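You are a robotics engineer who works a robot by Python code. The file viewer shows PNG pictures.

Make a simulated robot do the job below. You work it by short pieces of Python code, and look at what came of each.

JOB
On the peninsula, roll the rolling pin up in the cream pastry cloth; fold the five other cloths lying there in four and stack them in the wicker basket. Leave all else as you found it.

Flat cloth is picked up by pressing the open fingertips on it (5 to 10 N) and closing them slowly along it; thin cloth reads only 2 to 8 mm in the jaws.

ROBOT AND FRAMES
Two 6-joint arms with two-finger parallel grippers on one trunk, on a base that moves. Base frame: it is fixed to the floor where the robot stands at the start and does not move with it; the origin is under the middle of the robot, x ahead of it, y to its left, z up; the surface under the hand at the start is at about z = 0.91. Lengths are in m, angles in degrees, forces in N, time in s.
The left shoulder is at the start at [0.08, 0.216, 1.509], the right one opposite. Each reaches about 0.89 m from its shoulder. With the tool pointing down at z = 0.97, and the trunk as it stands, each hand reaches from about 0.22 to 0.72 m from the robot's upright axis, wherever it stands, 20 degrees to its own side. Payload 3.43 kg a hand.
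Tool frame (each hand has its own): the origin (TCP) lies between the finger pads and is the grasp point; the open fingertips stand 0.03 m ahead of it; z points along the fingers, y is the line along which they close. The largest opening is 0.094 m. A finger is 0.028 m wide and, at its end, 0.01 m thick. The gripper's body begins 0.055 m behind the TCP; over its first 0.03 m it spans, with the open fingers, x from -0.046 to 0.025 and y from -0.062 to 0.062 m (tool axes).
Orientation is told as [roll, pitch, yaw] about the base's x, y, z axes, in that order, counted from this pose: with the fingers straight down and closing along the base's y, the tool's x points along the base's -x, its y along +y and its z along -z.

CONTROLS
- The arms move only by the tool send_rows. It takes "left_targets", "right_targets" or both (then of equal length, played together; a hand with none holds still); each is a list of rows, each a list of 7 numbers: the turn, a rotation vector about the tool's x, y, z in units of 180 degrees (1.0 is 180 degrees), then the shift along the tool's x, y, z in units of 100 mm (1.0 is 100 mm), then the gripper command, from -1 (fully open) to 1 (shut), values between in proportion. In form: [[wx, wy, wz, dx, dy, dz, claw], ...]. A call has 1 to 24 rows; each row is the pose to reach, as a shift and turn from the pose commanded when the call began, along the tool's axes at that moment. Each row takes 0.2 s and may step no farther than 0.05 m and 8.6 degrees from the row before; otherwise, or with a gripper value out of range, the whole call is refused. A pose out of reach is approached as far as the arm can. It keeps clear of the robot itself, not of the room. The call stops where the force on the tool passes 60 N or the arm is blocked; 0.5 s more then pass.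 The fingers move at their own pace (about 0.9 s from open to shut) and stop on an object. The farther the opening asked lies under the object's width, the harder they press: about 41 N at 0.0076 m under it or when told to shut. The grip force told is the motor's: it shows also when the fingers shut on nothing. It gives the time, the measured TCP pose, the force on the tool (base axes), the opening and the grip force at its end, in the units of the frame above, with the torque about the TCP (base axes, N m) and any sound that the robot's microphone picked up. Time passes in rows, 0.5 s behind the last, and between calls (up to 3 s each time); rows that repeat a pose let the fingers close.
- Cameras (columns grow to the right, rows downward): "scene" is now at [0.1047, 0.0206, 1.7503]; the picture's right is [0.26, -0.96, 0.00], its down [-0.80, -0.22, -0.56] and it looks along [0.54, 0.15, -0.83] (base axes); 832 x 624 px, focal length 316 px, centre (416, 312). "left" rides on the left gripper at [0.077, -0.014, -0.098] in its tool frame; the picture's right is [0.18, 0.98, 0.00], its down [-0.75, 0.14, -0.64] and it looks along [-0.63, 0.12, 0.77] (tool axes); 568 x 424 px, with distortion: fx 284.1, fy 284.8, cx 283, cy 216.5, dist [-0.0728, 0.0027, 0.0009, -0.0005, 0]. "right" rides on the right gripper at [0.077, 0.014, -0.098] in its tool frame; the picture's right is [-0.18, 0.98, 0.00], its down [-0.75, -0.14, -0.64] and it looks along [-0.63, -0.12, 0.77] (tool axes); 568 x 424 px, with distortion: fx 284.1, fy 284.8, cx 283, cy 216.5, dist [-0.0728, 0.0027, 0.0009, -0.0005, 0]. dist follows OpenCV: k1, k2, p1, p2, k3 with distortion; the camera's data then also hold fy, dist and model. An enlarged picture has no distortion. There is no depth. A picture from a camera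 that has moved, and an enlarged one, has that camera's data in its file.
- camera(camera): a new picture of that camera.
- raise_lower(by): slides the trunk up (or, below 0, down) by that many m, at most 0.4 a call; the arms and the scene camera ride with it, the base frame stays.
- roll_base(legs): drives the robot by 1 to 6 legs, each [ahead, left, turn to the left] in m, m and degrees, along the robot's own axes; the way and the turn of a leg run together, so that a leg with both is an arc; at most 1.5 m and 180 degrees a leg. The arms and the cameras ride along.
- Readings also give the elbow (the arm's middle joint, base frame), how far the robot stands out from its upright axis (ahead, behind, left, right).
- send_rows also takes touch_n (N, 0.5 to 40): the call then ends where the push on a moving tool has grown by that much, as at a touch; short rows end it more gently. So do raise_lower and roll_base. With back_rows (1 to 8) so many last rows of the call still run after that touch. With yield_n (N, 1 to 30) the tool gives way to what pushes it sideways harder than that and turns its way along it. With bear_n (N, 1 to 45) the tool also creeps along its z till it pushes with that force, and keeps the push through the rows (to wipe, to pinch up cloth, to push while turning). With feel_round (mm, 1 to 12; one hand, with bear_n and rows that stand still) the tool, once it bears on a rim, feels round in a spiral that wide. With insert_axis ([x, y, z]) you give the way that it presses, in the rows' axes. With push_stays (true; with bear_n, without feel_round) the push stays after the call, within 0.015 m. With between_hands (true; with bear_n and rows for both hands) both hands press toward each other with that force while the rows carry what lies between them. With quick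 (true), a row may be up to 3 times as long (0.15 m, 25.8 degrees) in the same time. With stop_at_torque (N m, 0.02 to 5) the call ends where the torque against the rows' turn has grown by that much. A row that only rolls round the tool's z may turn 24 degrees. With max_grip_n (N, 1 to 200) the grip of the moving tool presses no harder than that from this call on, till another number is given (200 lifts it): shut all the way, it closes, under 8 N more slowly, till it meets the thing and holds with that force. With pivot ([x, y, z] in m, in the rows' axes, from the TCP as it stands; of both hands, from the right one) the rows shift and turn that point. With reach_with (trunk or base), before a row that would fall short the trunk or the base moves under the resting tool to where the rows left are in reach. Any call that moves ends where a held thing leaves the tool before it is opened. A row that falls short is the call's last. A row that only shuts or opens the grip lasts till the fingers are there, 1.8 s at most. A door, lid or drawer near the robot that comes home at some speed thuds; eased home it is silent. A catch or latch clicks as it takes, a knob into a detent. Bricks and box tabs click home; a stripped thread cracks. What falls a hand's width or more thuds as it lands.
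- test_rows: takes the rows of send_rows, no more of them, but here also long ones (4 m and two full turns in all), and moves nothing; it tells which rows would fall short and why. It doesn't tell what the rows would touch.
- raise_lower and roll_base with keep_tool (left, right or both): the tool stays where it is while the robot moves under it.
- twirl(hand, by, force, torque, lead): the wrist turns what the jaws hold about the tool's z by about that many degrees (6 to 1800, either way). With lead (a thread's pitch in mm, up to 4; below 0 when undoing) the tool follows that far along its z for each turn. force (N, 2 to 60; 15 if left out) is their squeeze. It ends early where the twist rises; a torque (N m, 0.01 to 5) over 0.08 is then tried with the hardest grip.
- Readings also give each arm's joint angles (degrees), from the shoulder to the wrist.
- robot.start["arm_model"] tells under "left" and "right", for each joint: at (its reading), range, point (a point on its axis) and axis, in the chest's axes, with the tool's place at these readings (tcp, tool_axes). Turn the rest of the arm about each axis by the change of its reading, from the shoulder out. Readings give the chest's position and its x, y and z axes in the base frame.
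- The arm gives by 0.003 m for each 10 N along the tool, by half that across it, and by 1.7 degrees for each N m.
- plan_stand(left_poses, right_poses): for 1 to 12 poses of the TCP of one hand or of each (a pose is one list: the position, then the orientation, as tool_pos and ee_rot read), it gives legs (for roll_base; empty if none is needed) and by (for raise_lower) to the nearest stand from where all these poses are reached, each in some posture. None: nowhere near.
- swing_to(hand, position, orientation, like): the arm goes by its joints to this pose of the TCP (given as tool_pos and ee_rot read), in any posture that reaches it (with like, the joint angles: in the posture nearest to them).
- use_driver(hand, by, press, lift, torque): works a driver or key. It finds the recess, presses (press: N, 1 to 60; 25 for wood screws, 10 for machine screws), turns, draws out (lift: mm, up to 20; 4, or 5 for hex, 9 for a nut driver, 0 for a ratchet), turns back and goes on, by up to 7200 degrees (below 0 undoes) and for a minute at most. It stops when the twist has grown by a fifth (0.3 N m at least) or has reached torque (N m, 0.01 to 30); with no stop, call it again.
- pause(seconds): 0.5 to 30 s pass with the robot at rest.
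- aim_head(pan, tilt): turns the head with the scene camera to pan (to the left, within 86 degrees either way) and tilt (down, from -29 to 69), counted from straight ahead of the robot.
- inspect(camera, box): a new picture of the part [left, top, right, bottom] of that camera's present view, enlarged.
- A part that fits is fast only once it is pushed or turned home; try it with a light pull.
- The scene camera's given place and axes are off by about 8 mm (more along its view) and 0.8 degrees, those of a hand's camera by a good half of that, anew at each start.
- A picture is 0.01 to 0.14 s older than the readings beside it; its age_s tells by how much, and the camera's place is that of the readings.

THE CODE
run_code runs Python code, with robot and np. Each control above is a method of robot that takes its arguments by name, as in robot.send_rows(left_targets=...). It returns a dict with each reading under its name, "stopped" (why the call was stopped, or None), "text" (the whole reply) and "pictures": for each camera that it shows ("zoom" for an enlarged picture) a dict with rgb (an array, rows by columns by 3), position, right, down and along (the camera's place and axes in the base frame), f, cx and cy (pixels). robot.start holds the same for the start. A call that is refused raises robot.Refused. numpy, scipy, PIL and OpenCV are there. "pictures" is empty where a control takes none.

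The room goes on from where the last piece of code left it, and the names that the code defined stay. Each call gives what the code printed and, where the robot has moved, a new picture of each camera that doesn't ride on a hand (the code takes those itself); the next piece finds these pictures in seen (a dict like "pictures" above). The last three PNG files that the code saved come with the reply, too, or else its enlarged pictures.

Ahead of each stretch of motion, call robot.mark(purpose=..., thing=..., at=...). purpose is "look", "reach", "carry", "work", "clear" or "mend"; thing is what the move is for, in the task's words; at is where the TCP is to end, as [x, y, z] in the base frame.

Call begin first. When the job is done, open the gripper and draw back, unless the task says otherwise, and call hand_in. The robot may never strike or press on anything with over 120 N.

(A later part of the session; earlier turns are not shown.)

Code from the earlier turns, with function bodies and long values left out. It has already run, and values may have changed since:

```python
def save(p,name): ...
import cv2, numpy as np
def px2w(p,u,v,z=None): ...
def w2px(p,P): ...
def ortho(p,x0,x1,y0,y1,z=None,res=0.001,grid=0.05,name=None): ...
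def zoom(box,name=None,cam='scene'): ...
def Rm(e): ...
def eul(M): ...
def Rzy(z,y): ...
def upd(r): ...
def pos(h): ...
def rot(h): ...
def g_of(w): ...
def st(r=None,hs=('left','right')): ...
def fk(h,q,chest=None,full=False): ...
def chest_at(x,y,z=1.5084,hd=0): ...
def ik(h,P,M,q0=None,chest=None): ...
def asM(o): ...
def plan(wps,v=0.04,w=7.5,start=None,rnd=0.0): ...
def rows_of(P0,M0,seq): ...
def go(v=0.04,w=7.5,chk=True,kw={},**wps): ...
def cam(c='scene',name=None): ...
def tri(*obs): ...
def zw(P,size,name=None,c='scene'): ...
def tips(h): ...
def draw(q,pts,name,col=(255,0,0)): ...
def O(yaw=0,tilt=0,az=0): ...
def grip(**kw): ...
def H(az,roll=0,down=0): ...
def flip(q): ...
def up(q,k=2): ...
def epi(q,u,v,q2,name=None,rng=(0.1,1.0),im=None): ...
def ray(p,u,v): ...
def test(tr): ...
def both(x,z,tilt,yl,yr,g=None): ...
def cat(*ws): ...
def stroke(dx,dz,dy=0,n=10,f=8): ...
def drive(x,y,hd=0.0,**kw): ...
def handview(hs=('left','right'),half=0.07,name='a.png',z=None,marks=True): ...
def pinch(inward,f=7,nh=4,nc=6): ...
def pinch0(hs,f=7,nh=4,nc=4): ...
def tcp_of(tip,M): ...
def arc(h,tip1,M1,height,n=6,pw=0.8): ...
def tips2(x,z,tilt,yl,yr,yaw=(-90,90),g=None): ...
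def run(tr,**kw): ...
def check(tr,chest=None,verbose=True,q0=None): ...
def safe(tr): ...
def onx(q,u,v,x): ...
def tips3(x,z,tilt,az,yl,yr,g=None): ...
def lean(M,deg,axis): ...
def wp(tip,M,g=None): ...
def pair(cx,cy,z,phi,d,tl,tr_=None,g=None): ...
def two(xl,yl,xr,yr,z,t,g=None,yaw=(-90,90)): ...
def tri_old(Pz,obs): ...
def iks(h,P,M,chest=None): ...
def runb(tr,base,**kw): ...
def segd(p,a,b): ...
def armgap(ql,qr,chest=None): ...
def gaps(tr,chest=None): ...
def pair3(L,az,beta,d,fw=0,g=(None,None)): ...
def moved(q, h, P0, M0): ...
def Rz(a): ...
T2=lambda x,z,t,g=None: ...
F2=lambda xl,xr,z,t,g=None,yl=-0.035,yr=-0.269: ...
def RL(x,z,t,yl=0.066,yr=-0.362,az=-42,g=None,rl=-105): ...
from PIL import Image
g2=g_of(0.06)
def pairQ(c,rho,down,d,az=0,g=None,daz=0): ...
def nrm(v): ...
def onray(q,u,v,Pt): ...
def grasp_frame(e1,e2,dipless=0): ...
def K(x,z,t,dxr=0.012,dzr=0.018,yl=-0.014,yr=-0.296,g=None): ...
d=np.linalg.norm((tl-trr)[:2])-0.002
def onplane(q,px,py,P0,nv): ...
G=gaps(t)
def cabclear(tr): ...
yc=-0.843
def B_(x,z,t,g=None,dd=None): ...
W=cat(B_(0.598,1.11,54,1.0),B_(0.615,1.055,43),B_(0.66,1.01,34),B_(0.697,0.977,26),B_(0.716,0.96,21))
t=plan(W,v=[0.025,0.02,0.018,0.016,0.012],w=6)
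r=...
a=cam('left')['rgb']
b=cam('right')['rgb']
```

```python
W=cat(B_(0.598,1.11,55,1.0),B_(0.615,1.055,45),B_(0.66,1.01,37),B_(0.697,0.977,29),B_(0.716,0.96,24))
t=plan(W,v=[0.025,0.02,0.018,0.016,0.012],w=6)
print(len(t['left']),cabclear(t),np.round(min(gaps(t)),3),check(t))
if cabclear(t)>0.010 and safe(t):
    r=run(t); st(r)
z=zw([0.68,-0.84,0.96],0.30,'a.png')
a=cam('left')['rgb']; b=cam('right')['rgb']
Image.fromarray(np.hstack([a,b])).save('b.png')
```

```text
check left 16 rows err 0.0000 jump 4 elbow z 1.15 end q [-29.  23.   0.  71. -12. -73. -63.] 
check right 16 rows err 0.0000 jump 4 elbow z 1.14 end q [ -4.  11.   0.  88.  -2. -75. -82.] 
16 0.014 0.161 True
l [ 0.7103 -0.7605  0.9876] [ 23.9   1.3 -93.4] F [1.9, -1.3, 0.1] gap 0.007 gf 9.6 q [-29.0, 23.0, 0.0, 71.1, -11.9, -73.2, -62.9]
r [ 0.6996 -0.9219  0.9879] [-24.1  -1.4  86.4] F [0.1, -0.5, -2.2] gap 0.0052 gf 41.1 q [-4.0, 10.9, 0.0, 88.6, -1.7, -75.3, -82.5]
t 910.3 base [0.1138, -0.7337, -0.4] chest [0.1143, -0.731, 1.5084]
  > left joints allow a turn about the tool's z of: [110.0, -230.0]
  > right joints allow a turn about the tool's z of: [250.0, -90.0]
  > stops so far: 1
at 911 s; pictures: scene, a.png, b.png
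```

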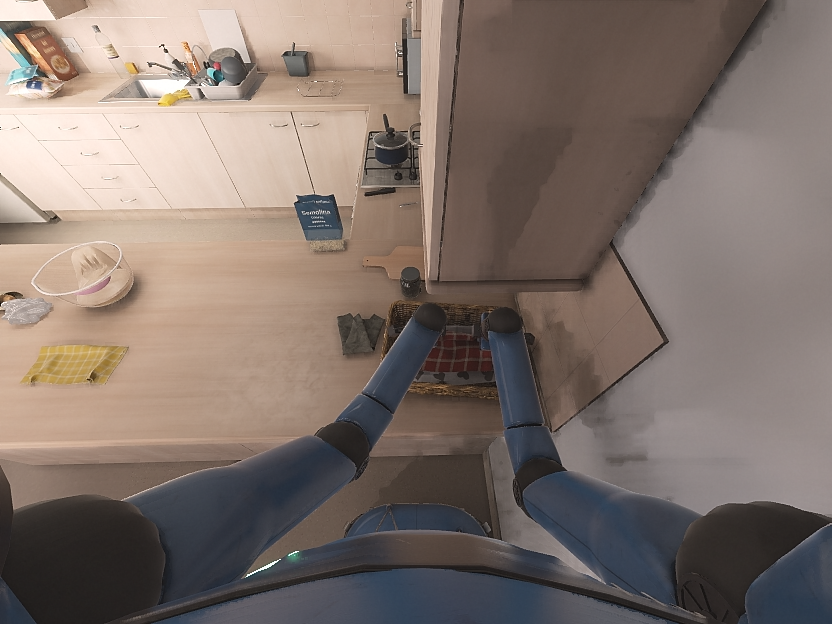

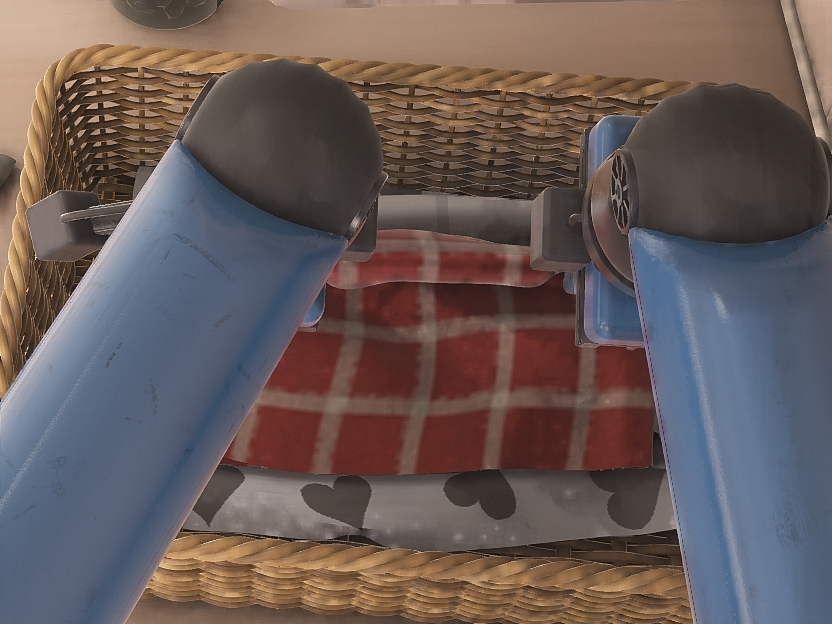

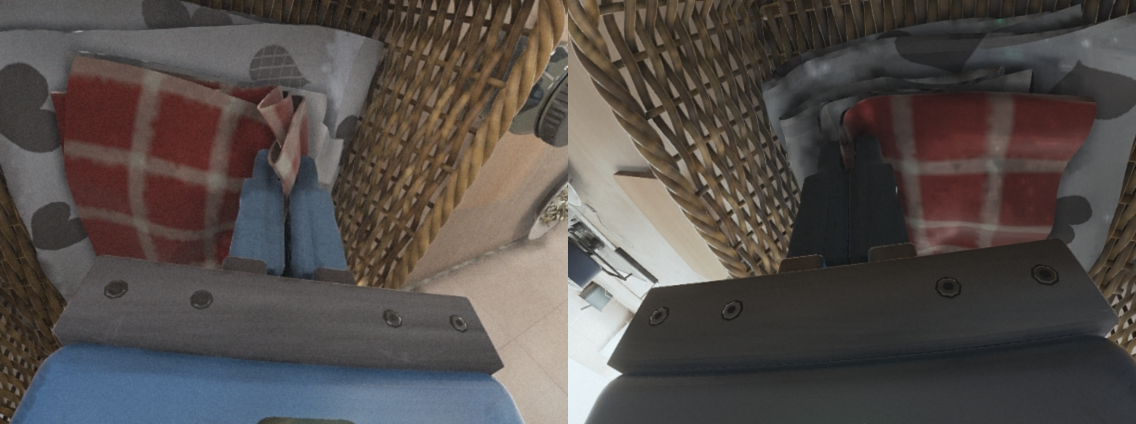

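```python
g2_=g_of(0.021)
W=cat(B_(0.718,0.963,25,g2_),B_(0.735,0.966,29),B_(0.758,0.969,34),B_(0.76,1.0,43),B_(0.67,1.06,50),pair(0.60,-0.80,1.085,88,0.26,44))
t=plan(W,v=[0.0013,0.012,0.012,0.018,0.035,0.04],w=6.5)
t={h:[(P_,M_,g2_) for P_,M_,g in t[h]] for h in t}
print(len(t['left']),cabclear(t),np.round(min(gaps(t)),3),check(t))
robot.mark(purpose='clear',thing='red check cloth',at=[0.58,-0.80,1.11])
if cabclear(t)>0.010 and safe(t):
    r=run(t); st(r)
z=zw([0.68,-0.84,0.96],0.30,'a.png')
a=cam('left')['rgb']; b=cam('right')['rgb']
Image.fromarray(np.hstack([a,b])).save('b.png')
```

```text
check left 16 rows err 0.0000 jump 8 elbow z 1.14 end q [-32.  -7.   0. 124. -22. -78. -63.] 
check right 16 rows err 0.0000 jump 7 elbow z 1.14 end q [ -5. -16.   0. 131.  -3. -72. -84.] 
16 0.013 0.161 True
l [ 0.5842 -0.6702  1.1062] [ 44.1   1.3 -91.9] F [1.1, -1.8, 1.3] gap 0.0211 gf 0.1 q [-31.4, -7.6, 0.0, 124.2, -21.7, -77.8, -63.5]
r [ 0.5742 -0.9296  1.1065] [-43.9  -1.3  88.3] F [1.1, -1.4, -3.7] gap 0.0212 gf 0.0 q [-5.0, -15.6, 0.0, 131.4, -3.6, -72.0, -83.6]
t 914.7 base [0.1137, -0.7337, -0.4] chest [0.1143, -0.7313, 1.5084]
  > left joints allow a turn about the tool's z of: [100.0, -230.0]
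  > right joints allow a turn about the tool's z of: [250.0, -80.0]
  > stops so far: 1
at 915 s; pictures: scene, a.png, b.png
```

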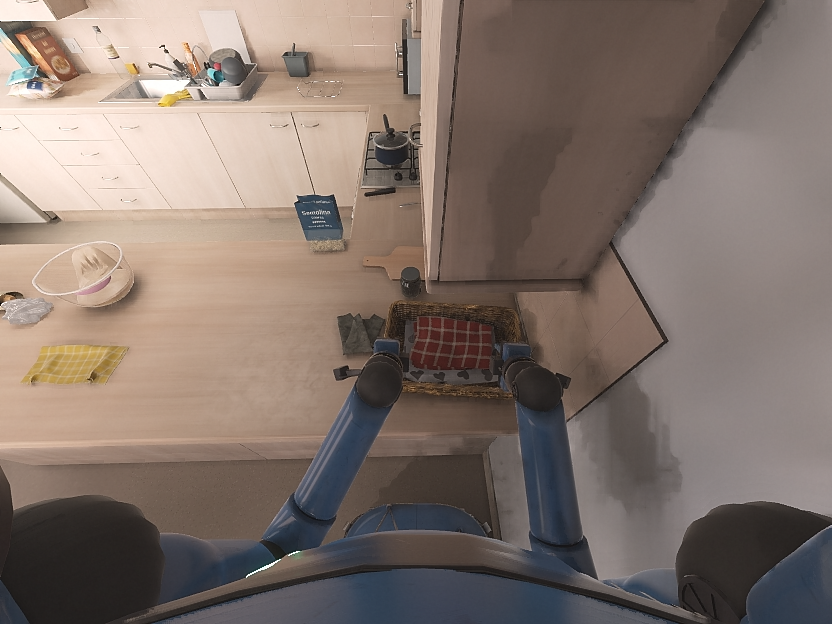

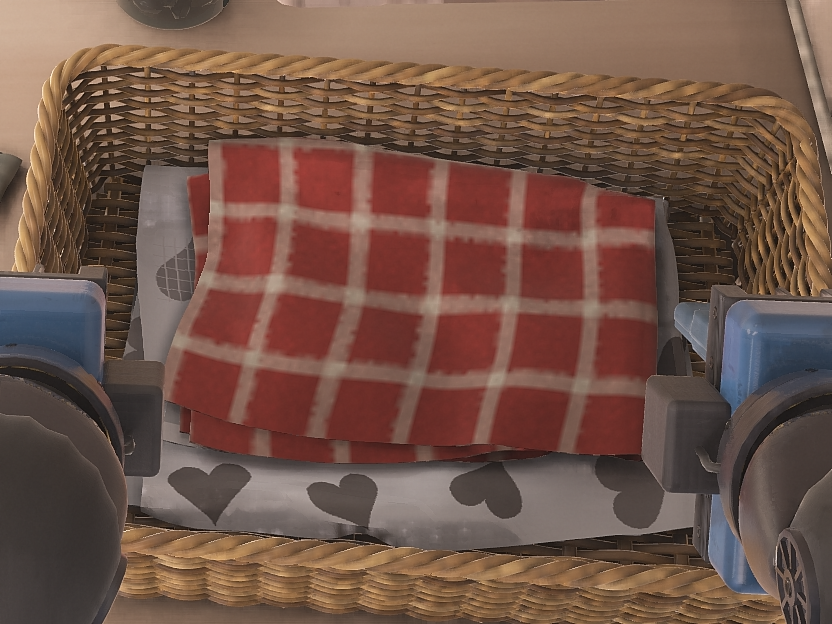

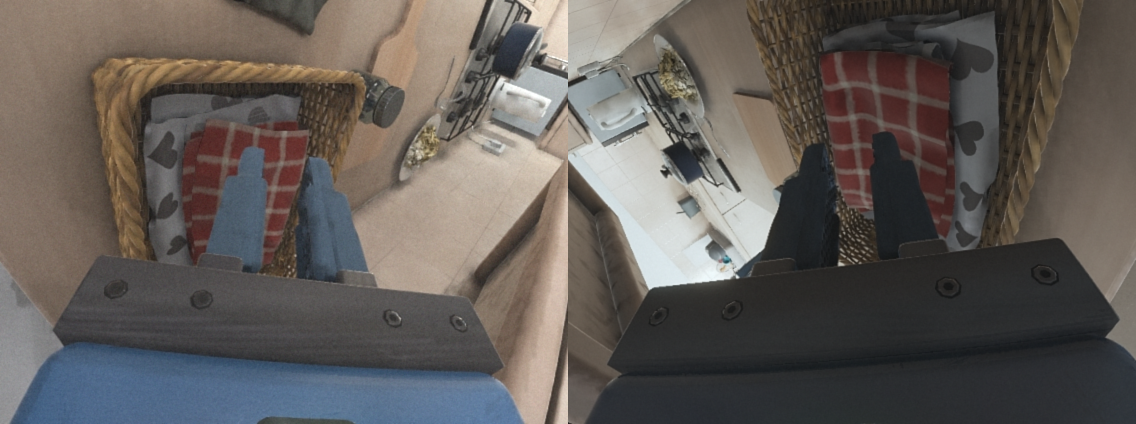

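```python
zs=zw([0.755,-0.565],0.2,'a.png')
im=np.clip((zs['rgb']/255.)**0.7*330,0,255).astype(np.uint8); Image.fromarray(im).save('a.png')
o=ortho(zs,0.65,0.86,-0.68,-0.45,res=0.00025,grid=0.02,z=0.915); Image.fromarray(np.clip((o/255.)**0.7*330,0,255).astype(np.uint8)).save('b.png')
# stack height from the two hand cameras and the scene camera
zb=zw([0.68,-0.84,0.96],0.30); l_=cam('left'); r_=cam('right')
print('far-left corner',tri((zb,209,141),(l_,307,131)))
print('near-right corner',tri((zb,650,455),(r_,950-568,58)),'far-right',tri((zb,655,199),(r_,820-568,53)))
```

```text
far-left corner (array([ 0.7894, -0.7384,  0.9526]), [0.0006, 0.0006])
near-right corner (array([ 0.6199, -0.946 ,  0.9347]), [0.0014, 0.0014]) far-right (array([ 0.7451, -0.962 ,  0.9642]), [0.0016, 0.0016])
at 915 s; pictures: a.png, b.png
```

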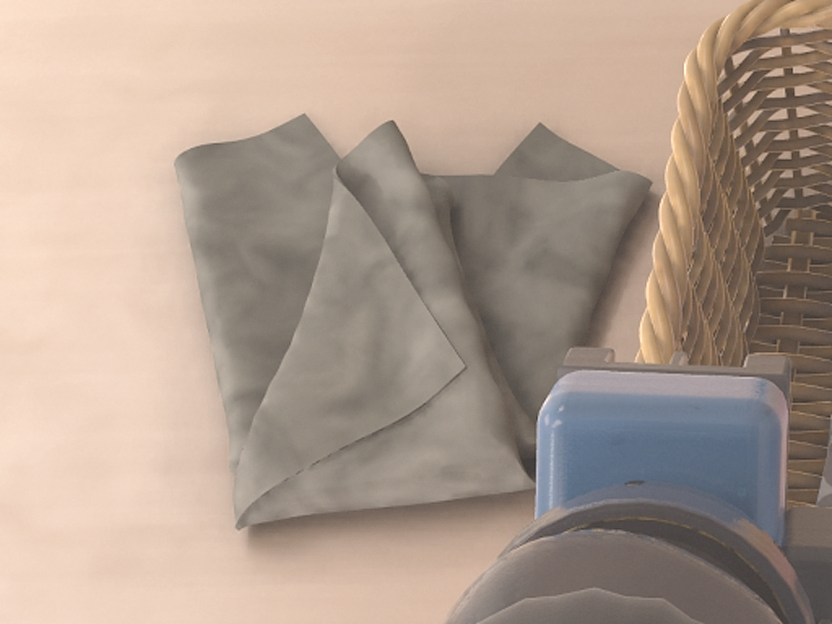

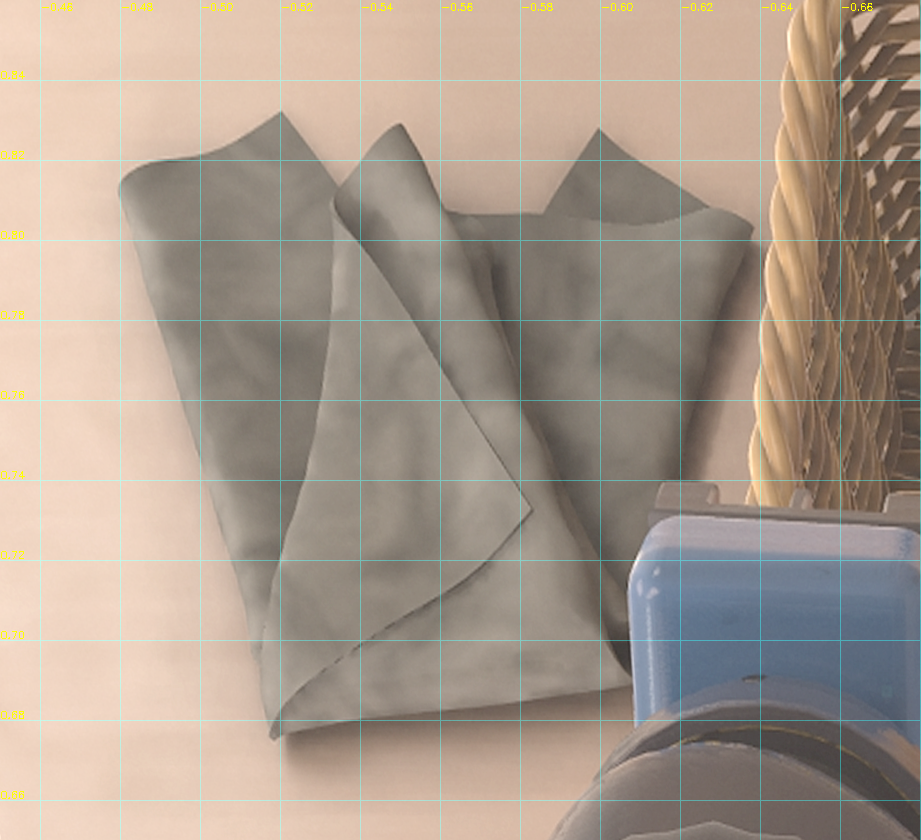

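```python
robot.mark(purpose='reach',thing='dark green cloth',at=[0.64,-0.35,1.10])
r=drive(0.178,-0.15); st(r)
zs=zw([0.755,-0.565],0.2)
o=ortho(zs,0.65,0.86,-0.68,-0.45,res=0.00025,grid=0.02,z=0.925); Image.fromarray(np.clip((o/255.)**0.7*330,0,255).astype(np.uint8)).save('b.png')
save(up(cam('right')),'c.png')
```

```text
l [ 0.6444 -0.0849  1.1062] [ 44.1   1.3 -91.1] F [1.6, -1.6, 1.5] gap 0.0211 gf 0.0 q [-31.4, -7.6, 0.0, 124.3, -21.8, -77.9, -63.5]
r [ 0.6381 -0.3446  1.1068] [-43.9  -1.2  89. ] F [-1.3, -0.3, -3.7] gap 0.0212 gf 0.0 q [-5.0, -15.5, 0.0, 131.3, -3.6, -72.0, -83.6]
t 918.9 base [0.1729, -0.1519, 0.3] chest [0.1753, -0.1519, 1.5084]
  > stops so far: 1
at 919 s; pictures: scene, b.png, c.png
```

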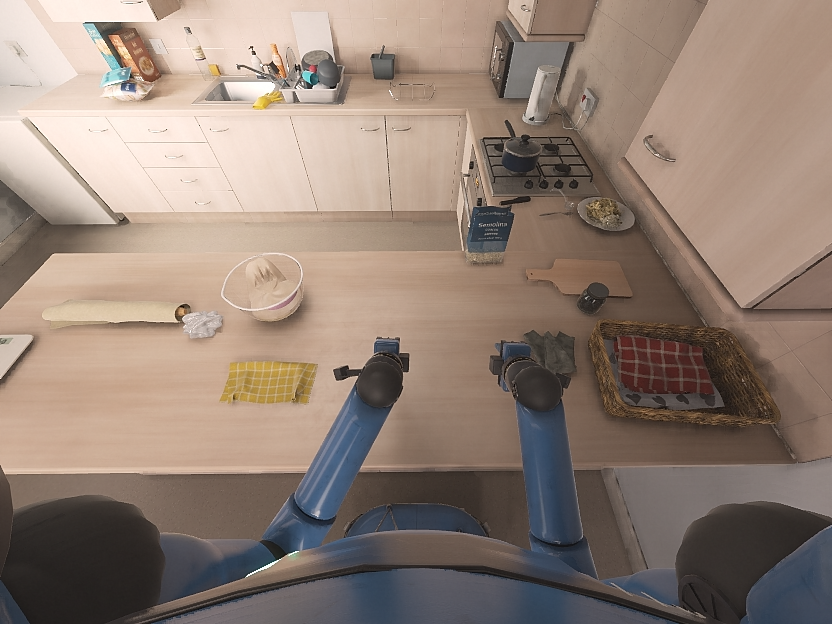

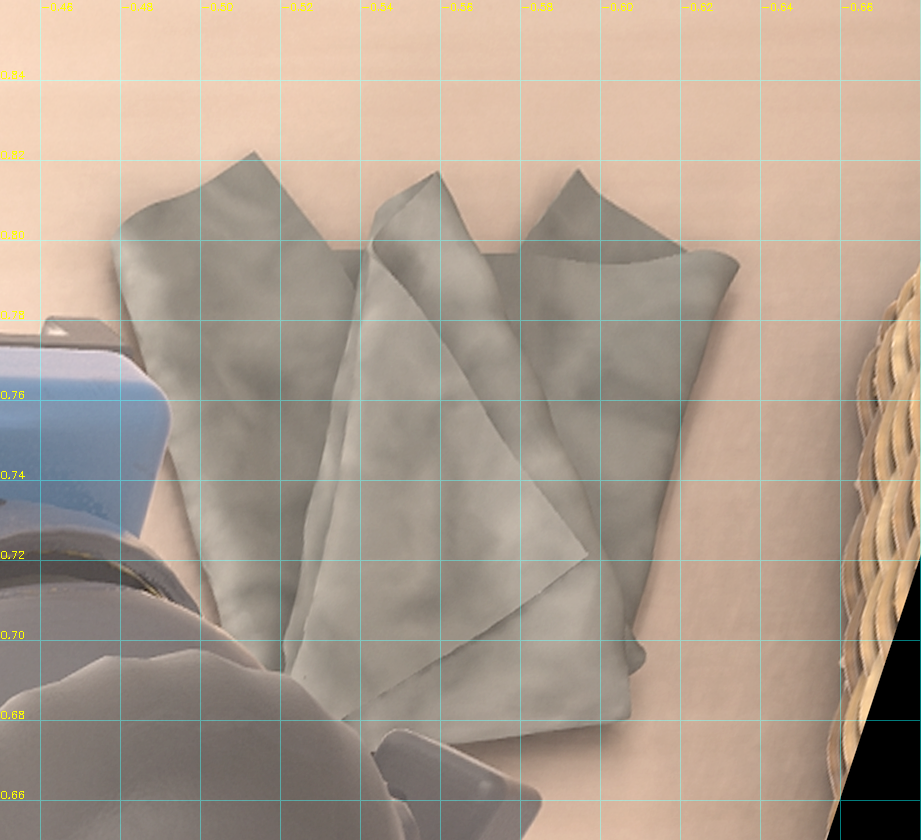

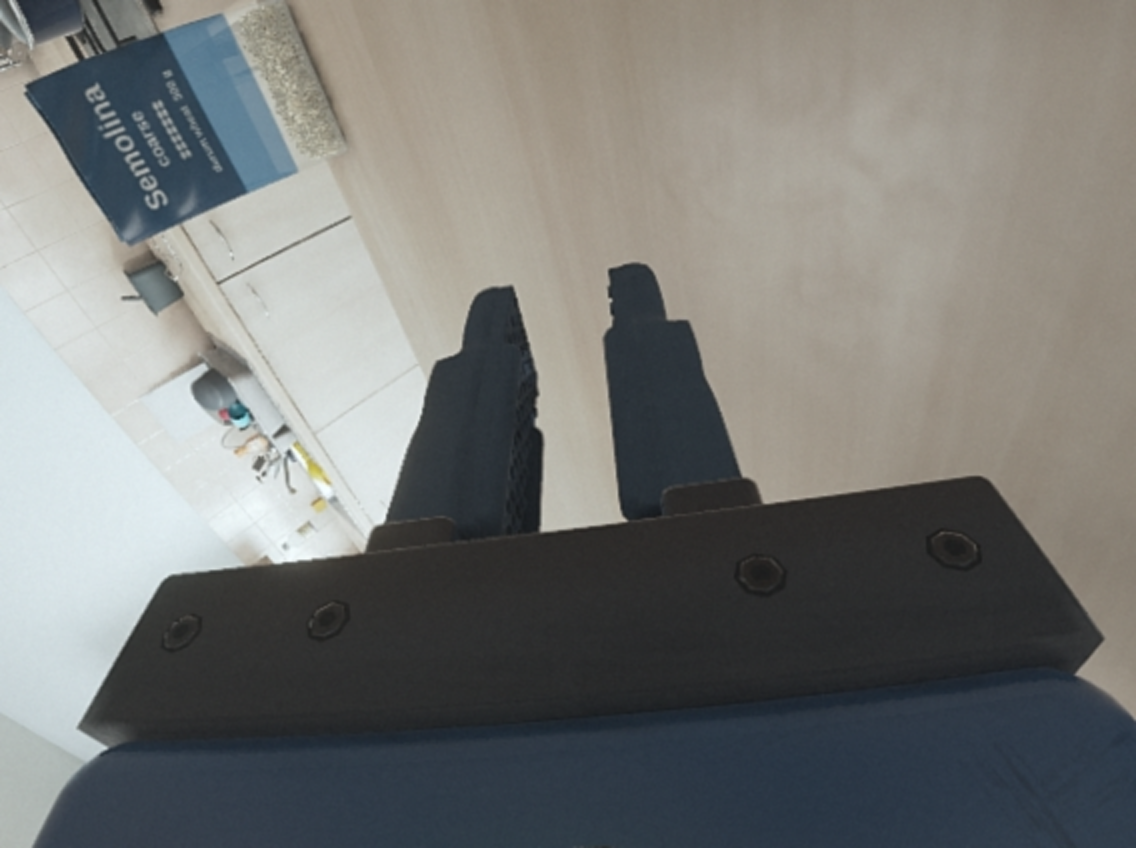

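```python
robot.mark(purpose='reach',thing='dark green cloth',at=[0.72,-0.549,0.95])
g46=g_of(0.046)
W=dict(right=[wp([0.70,-0.46,1.04],O(35,20),g46),wp([0.72,-0.549,0.975],O(-10,0),g46)])
t=plan(W,v=0.04,w=8.4)
if safe(t):
    r=run(t); st(r,['right'])
    q=cam('right'); c=np.array([0.72,-0.555]); res=0.0002
    im=ortho(q,c[0]-0.07,c[0]+0.09,c[1]-0.08,c[1]+0.08,z=0.938,res=res,grid=0.02)
    im=np.clip((im/255.)**0.7*330,0,255).astype(np.uint8)
    for p_ in tips('right'): cv2.circle(im,(int((c[1]+0.08-p_[1])/res),int((c[0]+0.09-p_[0])/res)),3,(255,0,0),-1)
    Image.fromarray(im).save('a.png')
    zr=up(q); Image.fromarray(np.clip((zr['rgb']/255.)**0.7*330,0,255).astype(np.uint8)).save('b.png')
```

```text
r [ 0.7203 -0.5492  1.0047] [ 0.   0.  -9.7] F [2.1, 1.8, -1.8] gap 0.0457 gf 0.0 q [21.5, 23.5, 0.0, 76.5, 0.0, -100.1, -11.5]
t 922.4 base [0.1728, -0.152, 0.3] chest [0.1757, -0.1536, 1.5084]
  > right joints allow a turn about the tool's z of: [180.0, -160.0]
  > stops so far: 1
at 922 s; pictures: scene, a.png, b.png
```

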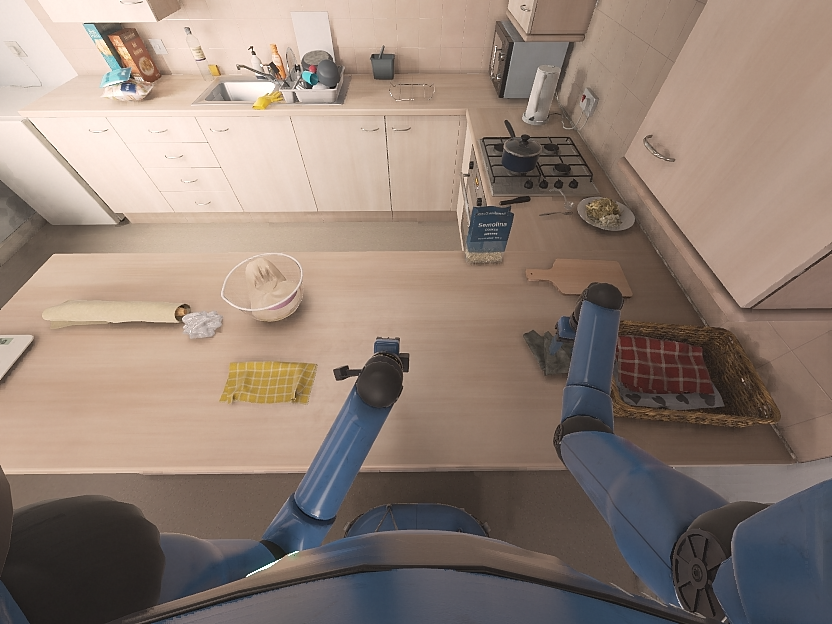

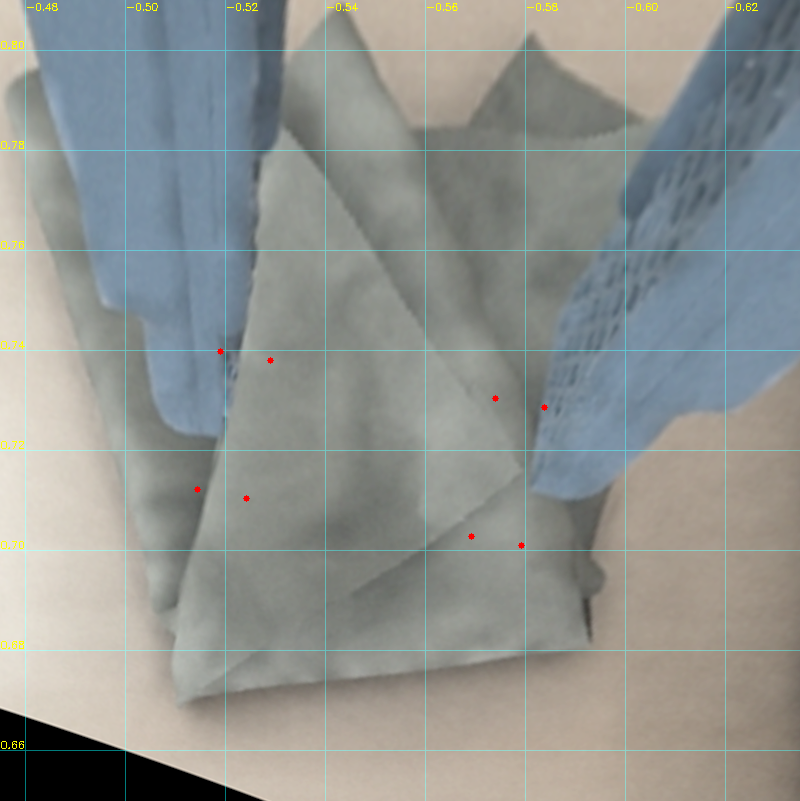

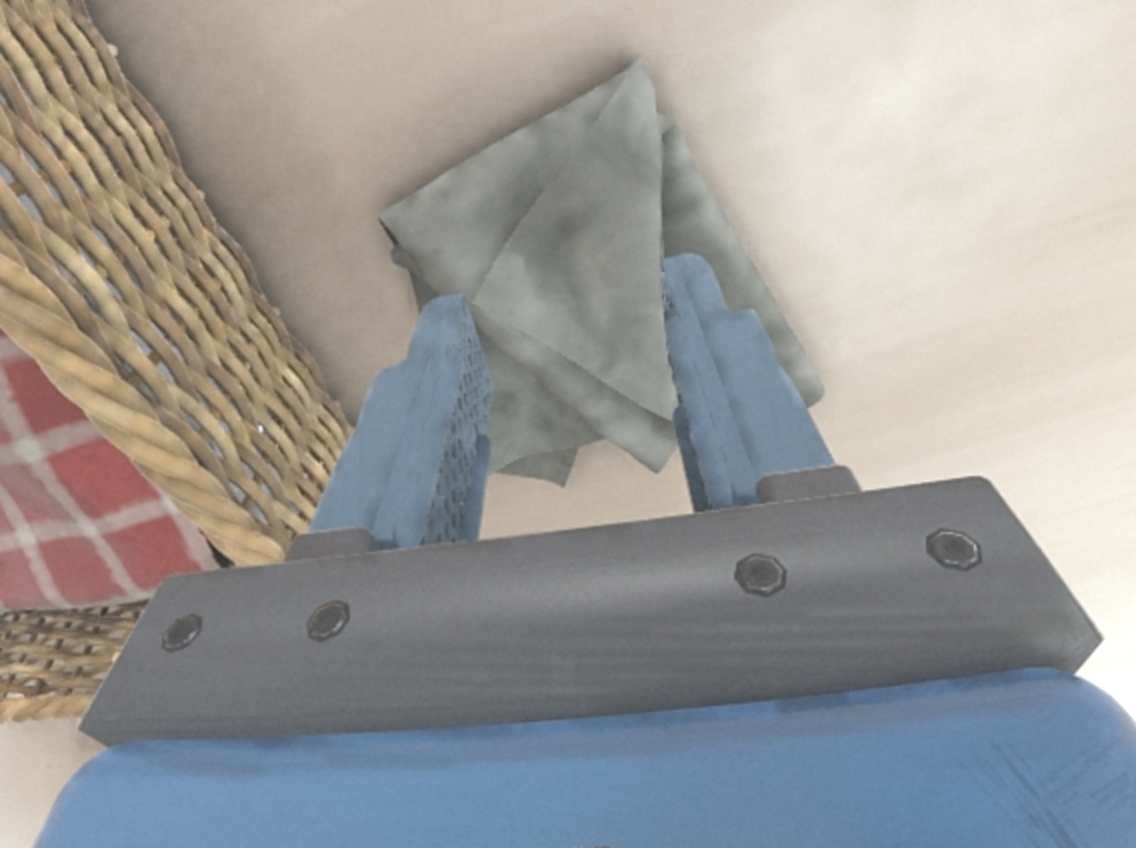

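```python
t=plan(dict(right=[wp([0.719,-0.547,0.924],O(-10,0),g46)]),v=0.018)
r=run(t); st(r,['right'])
robot.mark(purpose='work',thing='dark green cloth',at=[0.719,-0.547,0.947])
r=pinch0(['right'],f=5.5,nh=4,nc=4); st(r,['right'])
zr=up(zoom([150,20,430,230],None,'right')); Image.fromarray(np.clip((zr['rgb']/255.)**0.7*330,0,255).astype(np.uint8)).save('b.png')
```

```text
r [ 0.7188 -0.5469  0.9541] [  0.    0.1 -10.2] F [1.3, 1.6, -1.1] gap 0.0457 gf 0.0 q [21.3, 23.4, 0.0, 67.6, 0.0, -91.1, -10.9]
t 923.5 base [0.1729, -0.152, 0.3] chest [0.1753, -0.1534, 1.5084]
  > right joints allow a turn about the tool's z of: [180.0, -160.0]
  > stops so far: 1
r [ 0.7193 -0.5462  0.9472] [ -0.2  -0.2 -10.4] F [1.4, 0.0, 5.3] gap 0.0067 gf 18.3 q [21.2, 23.5, 0.0, 66.1, -0.1, -89.4, -10.6]
t 931.0 base [0.1728, -0.152, 0.3] chest [0.1745, -0.1526, 1.5084]
  > left_mean force: [2.63, -1.0, 0.24]
  > right_mean force: [1.36, 0.33, 4.74]
  > right joints allow a turn about the tool's z of: [180.0, -160.0]
  > stops so far: 1
at 931 s; pictures: scene, b.png
```

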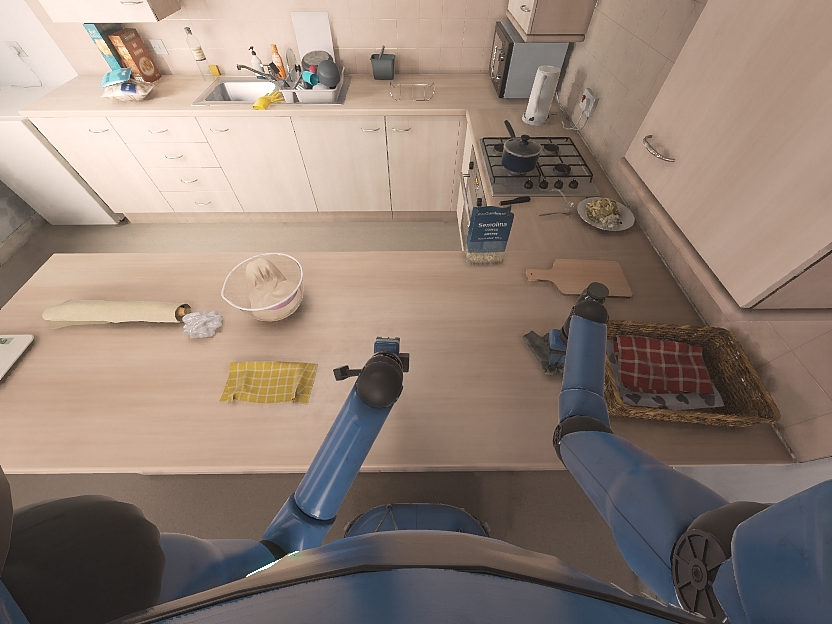

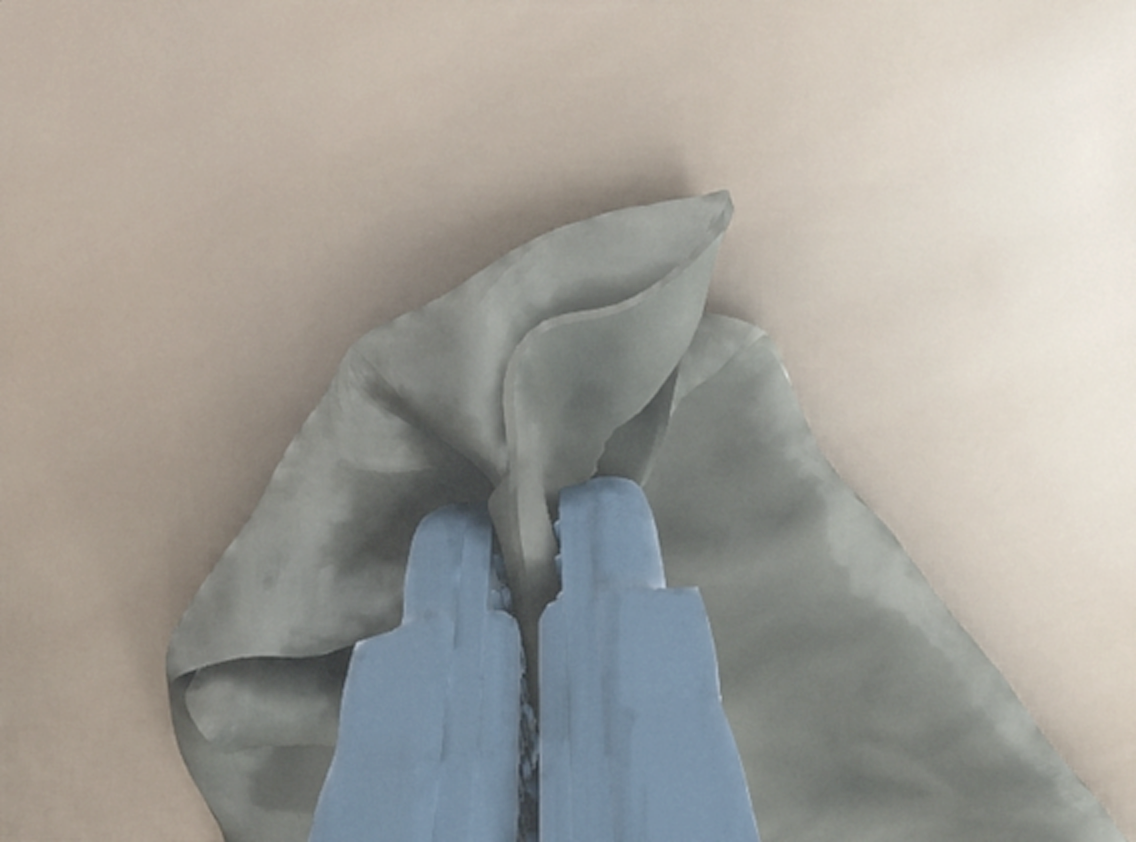

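```python
robot.mark(purpose='work',thing='dark green cloth',at=[0.76,-0.21,1.41])
W=dict(right=[wp([0.72,-0.53,1.0],O(-5,4),1.0),wp([0.74,-0.42,1.17],H(10,30,52),1.0),wp([0.78,-0.20,1.40],H(40,90,28),1.0)],
       left=[wp([0.665,-0.07,1.10],O(-85,48),g2),wp([0.665,-0.02,1.14],H(-22,-55,28),g2),wp([0.67,0.03,1.20],H(-52,0,10),g2)])
t=plan(W,v=[0.025,0.04,0.045],w=8.2)
print(len(t['left']),np.round(min(gaps(t)),3),check(t))
if safe(t):
    r=run(t); st(r)
```

```text
check right 22 rows err 0.0000 jump 8 elbow z 1.16 end q [  -5.   33.    0.  128.   31. -101. -101.] 
check left 22 rows err 0.0000 jump 8 elbow z 1.14 end q [ 28.  -5.   0. 119.  77. -86. -64.] 
22 0.363 True
l [0.6531 0.0531 1.205 ] [ -1.1 -79.9 -50.8] F [4.5, -0.3, 0.6] gap 0.0598 gf 0.1 q [28.2, -4.7, 0.0, 119.0, 76.8, -85.6, -64.2]
r [ 0.7598 -0.2209  1.4113] [-62.1  -0.3 130.1] F [-1.3, -1.9, -3.6] gap 0.0059 gf 15.9 q [-4.5, 32.1, 0.0, 128.2, 31.5, -101.4, -101.2]
t 936.6 base [0.1729, -0.152, 0.3] chest [0.1756, -0.1529, 1.5084]
  > left joints allow a turn about the tool's z of: [100.0, -230.0]
  > right joints allow a turn about the tool's z of: [270.0, -70.0]
  > stops so far: 1
at 937 s; pictures: scene
```

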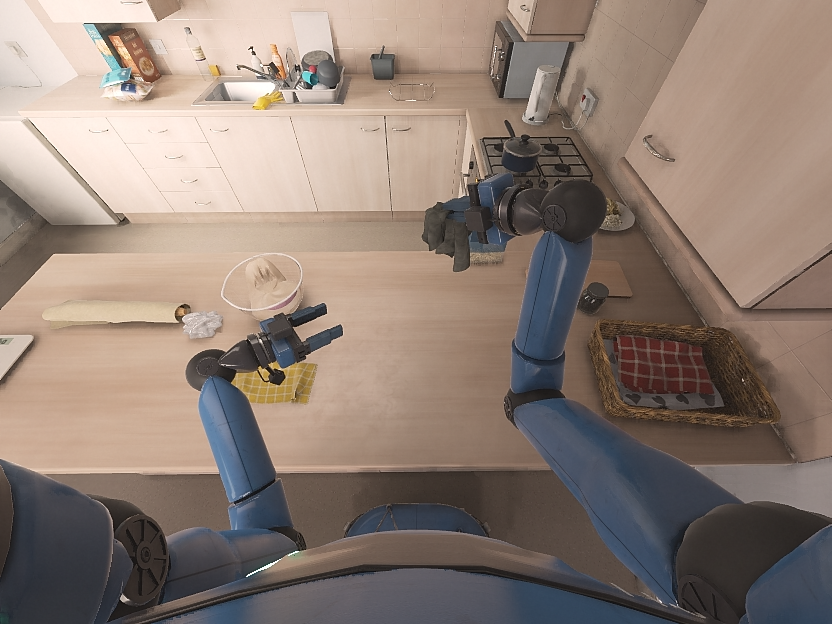

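```python
def br(q,name,g=0.7,k=330): Image.fromarray(np.clip((q['rgb']/255.)**g*k,0,255).astype(np.uint8)).save(name)
zs=zw([0.78,-0.19,1.26],0.32); br(zs,'a.png',0.75,300)
zl=flip(up(cam('left'))); br(zl,'b.png',0.75,300)
zr=up(cam('right')); br(zr,'c.png',0.75,300)
```

```text
at 938 s; pictures: a.png, b.png, c.png
```

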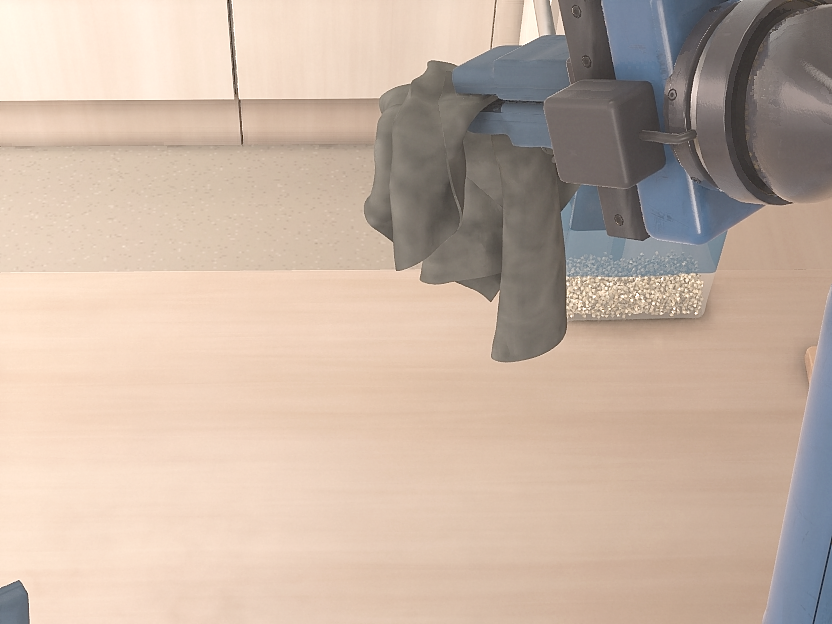

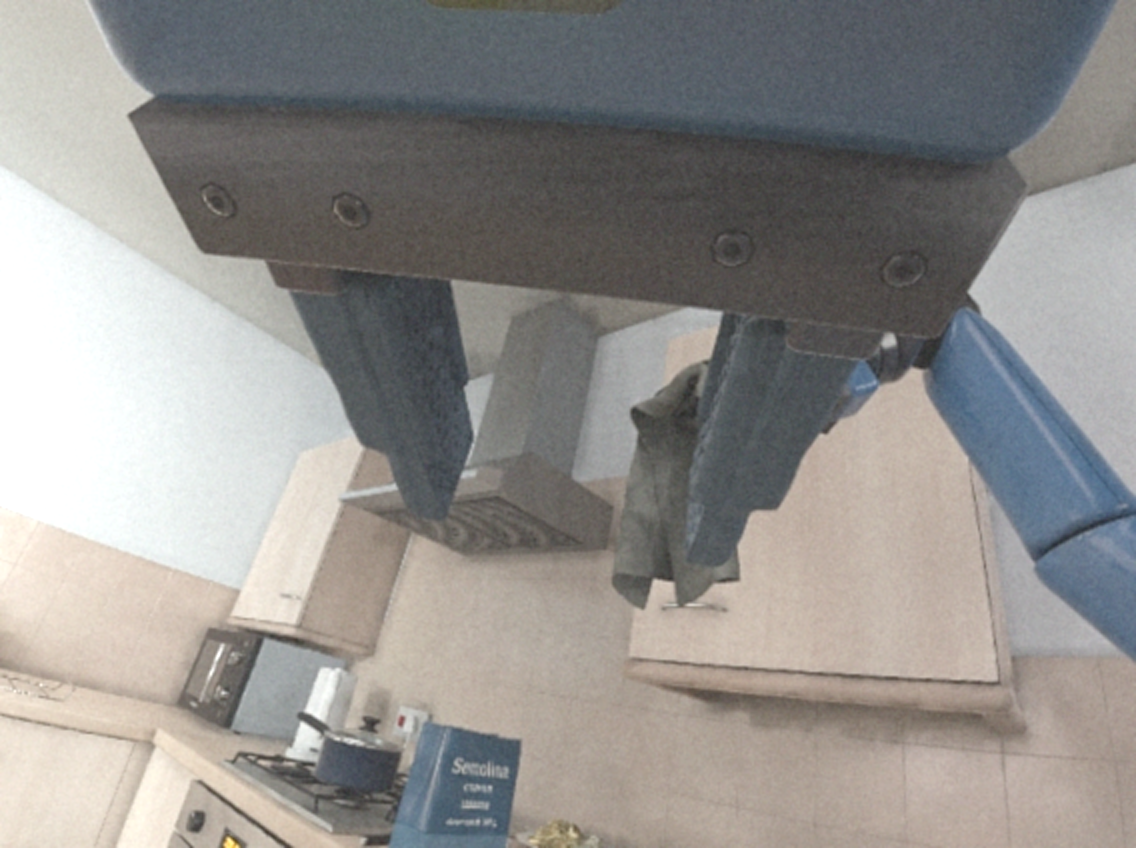

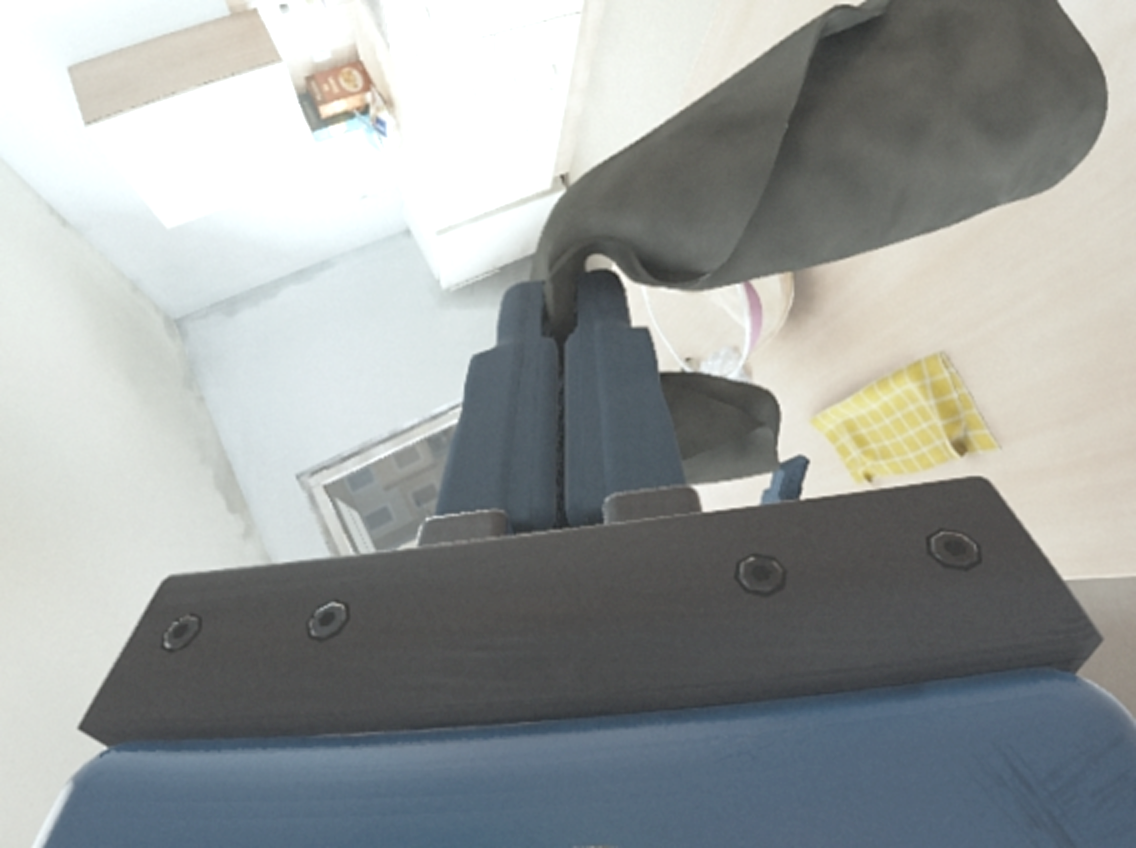

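```python
zs=zw([0.80,-0.21,1.30],0.20); br(zs,'a.png',0.6,360)
zl=up(flip(zoom([170,100,290,190],None,'left'))); br(zl,'b.png',0.6,360)
zr=up(zoom([330,0,568,178],None,'right')); br(zr,'c.png',0.6,360)
```

```text
at 938 s; pictures: a.png, b.png, c.png
```

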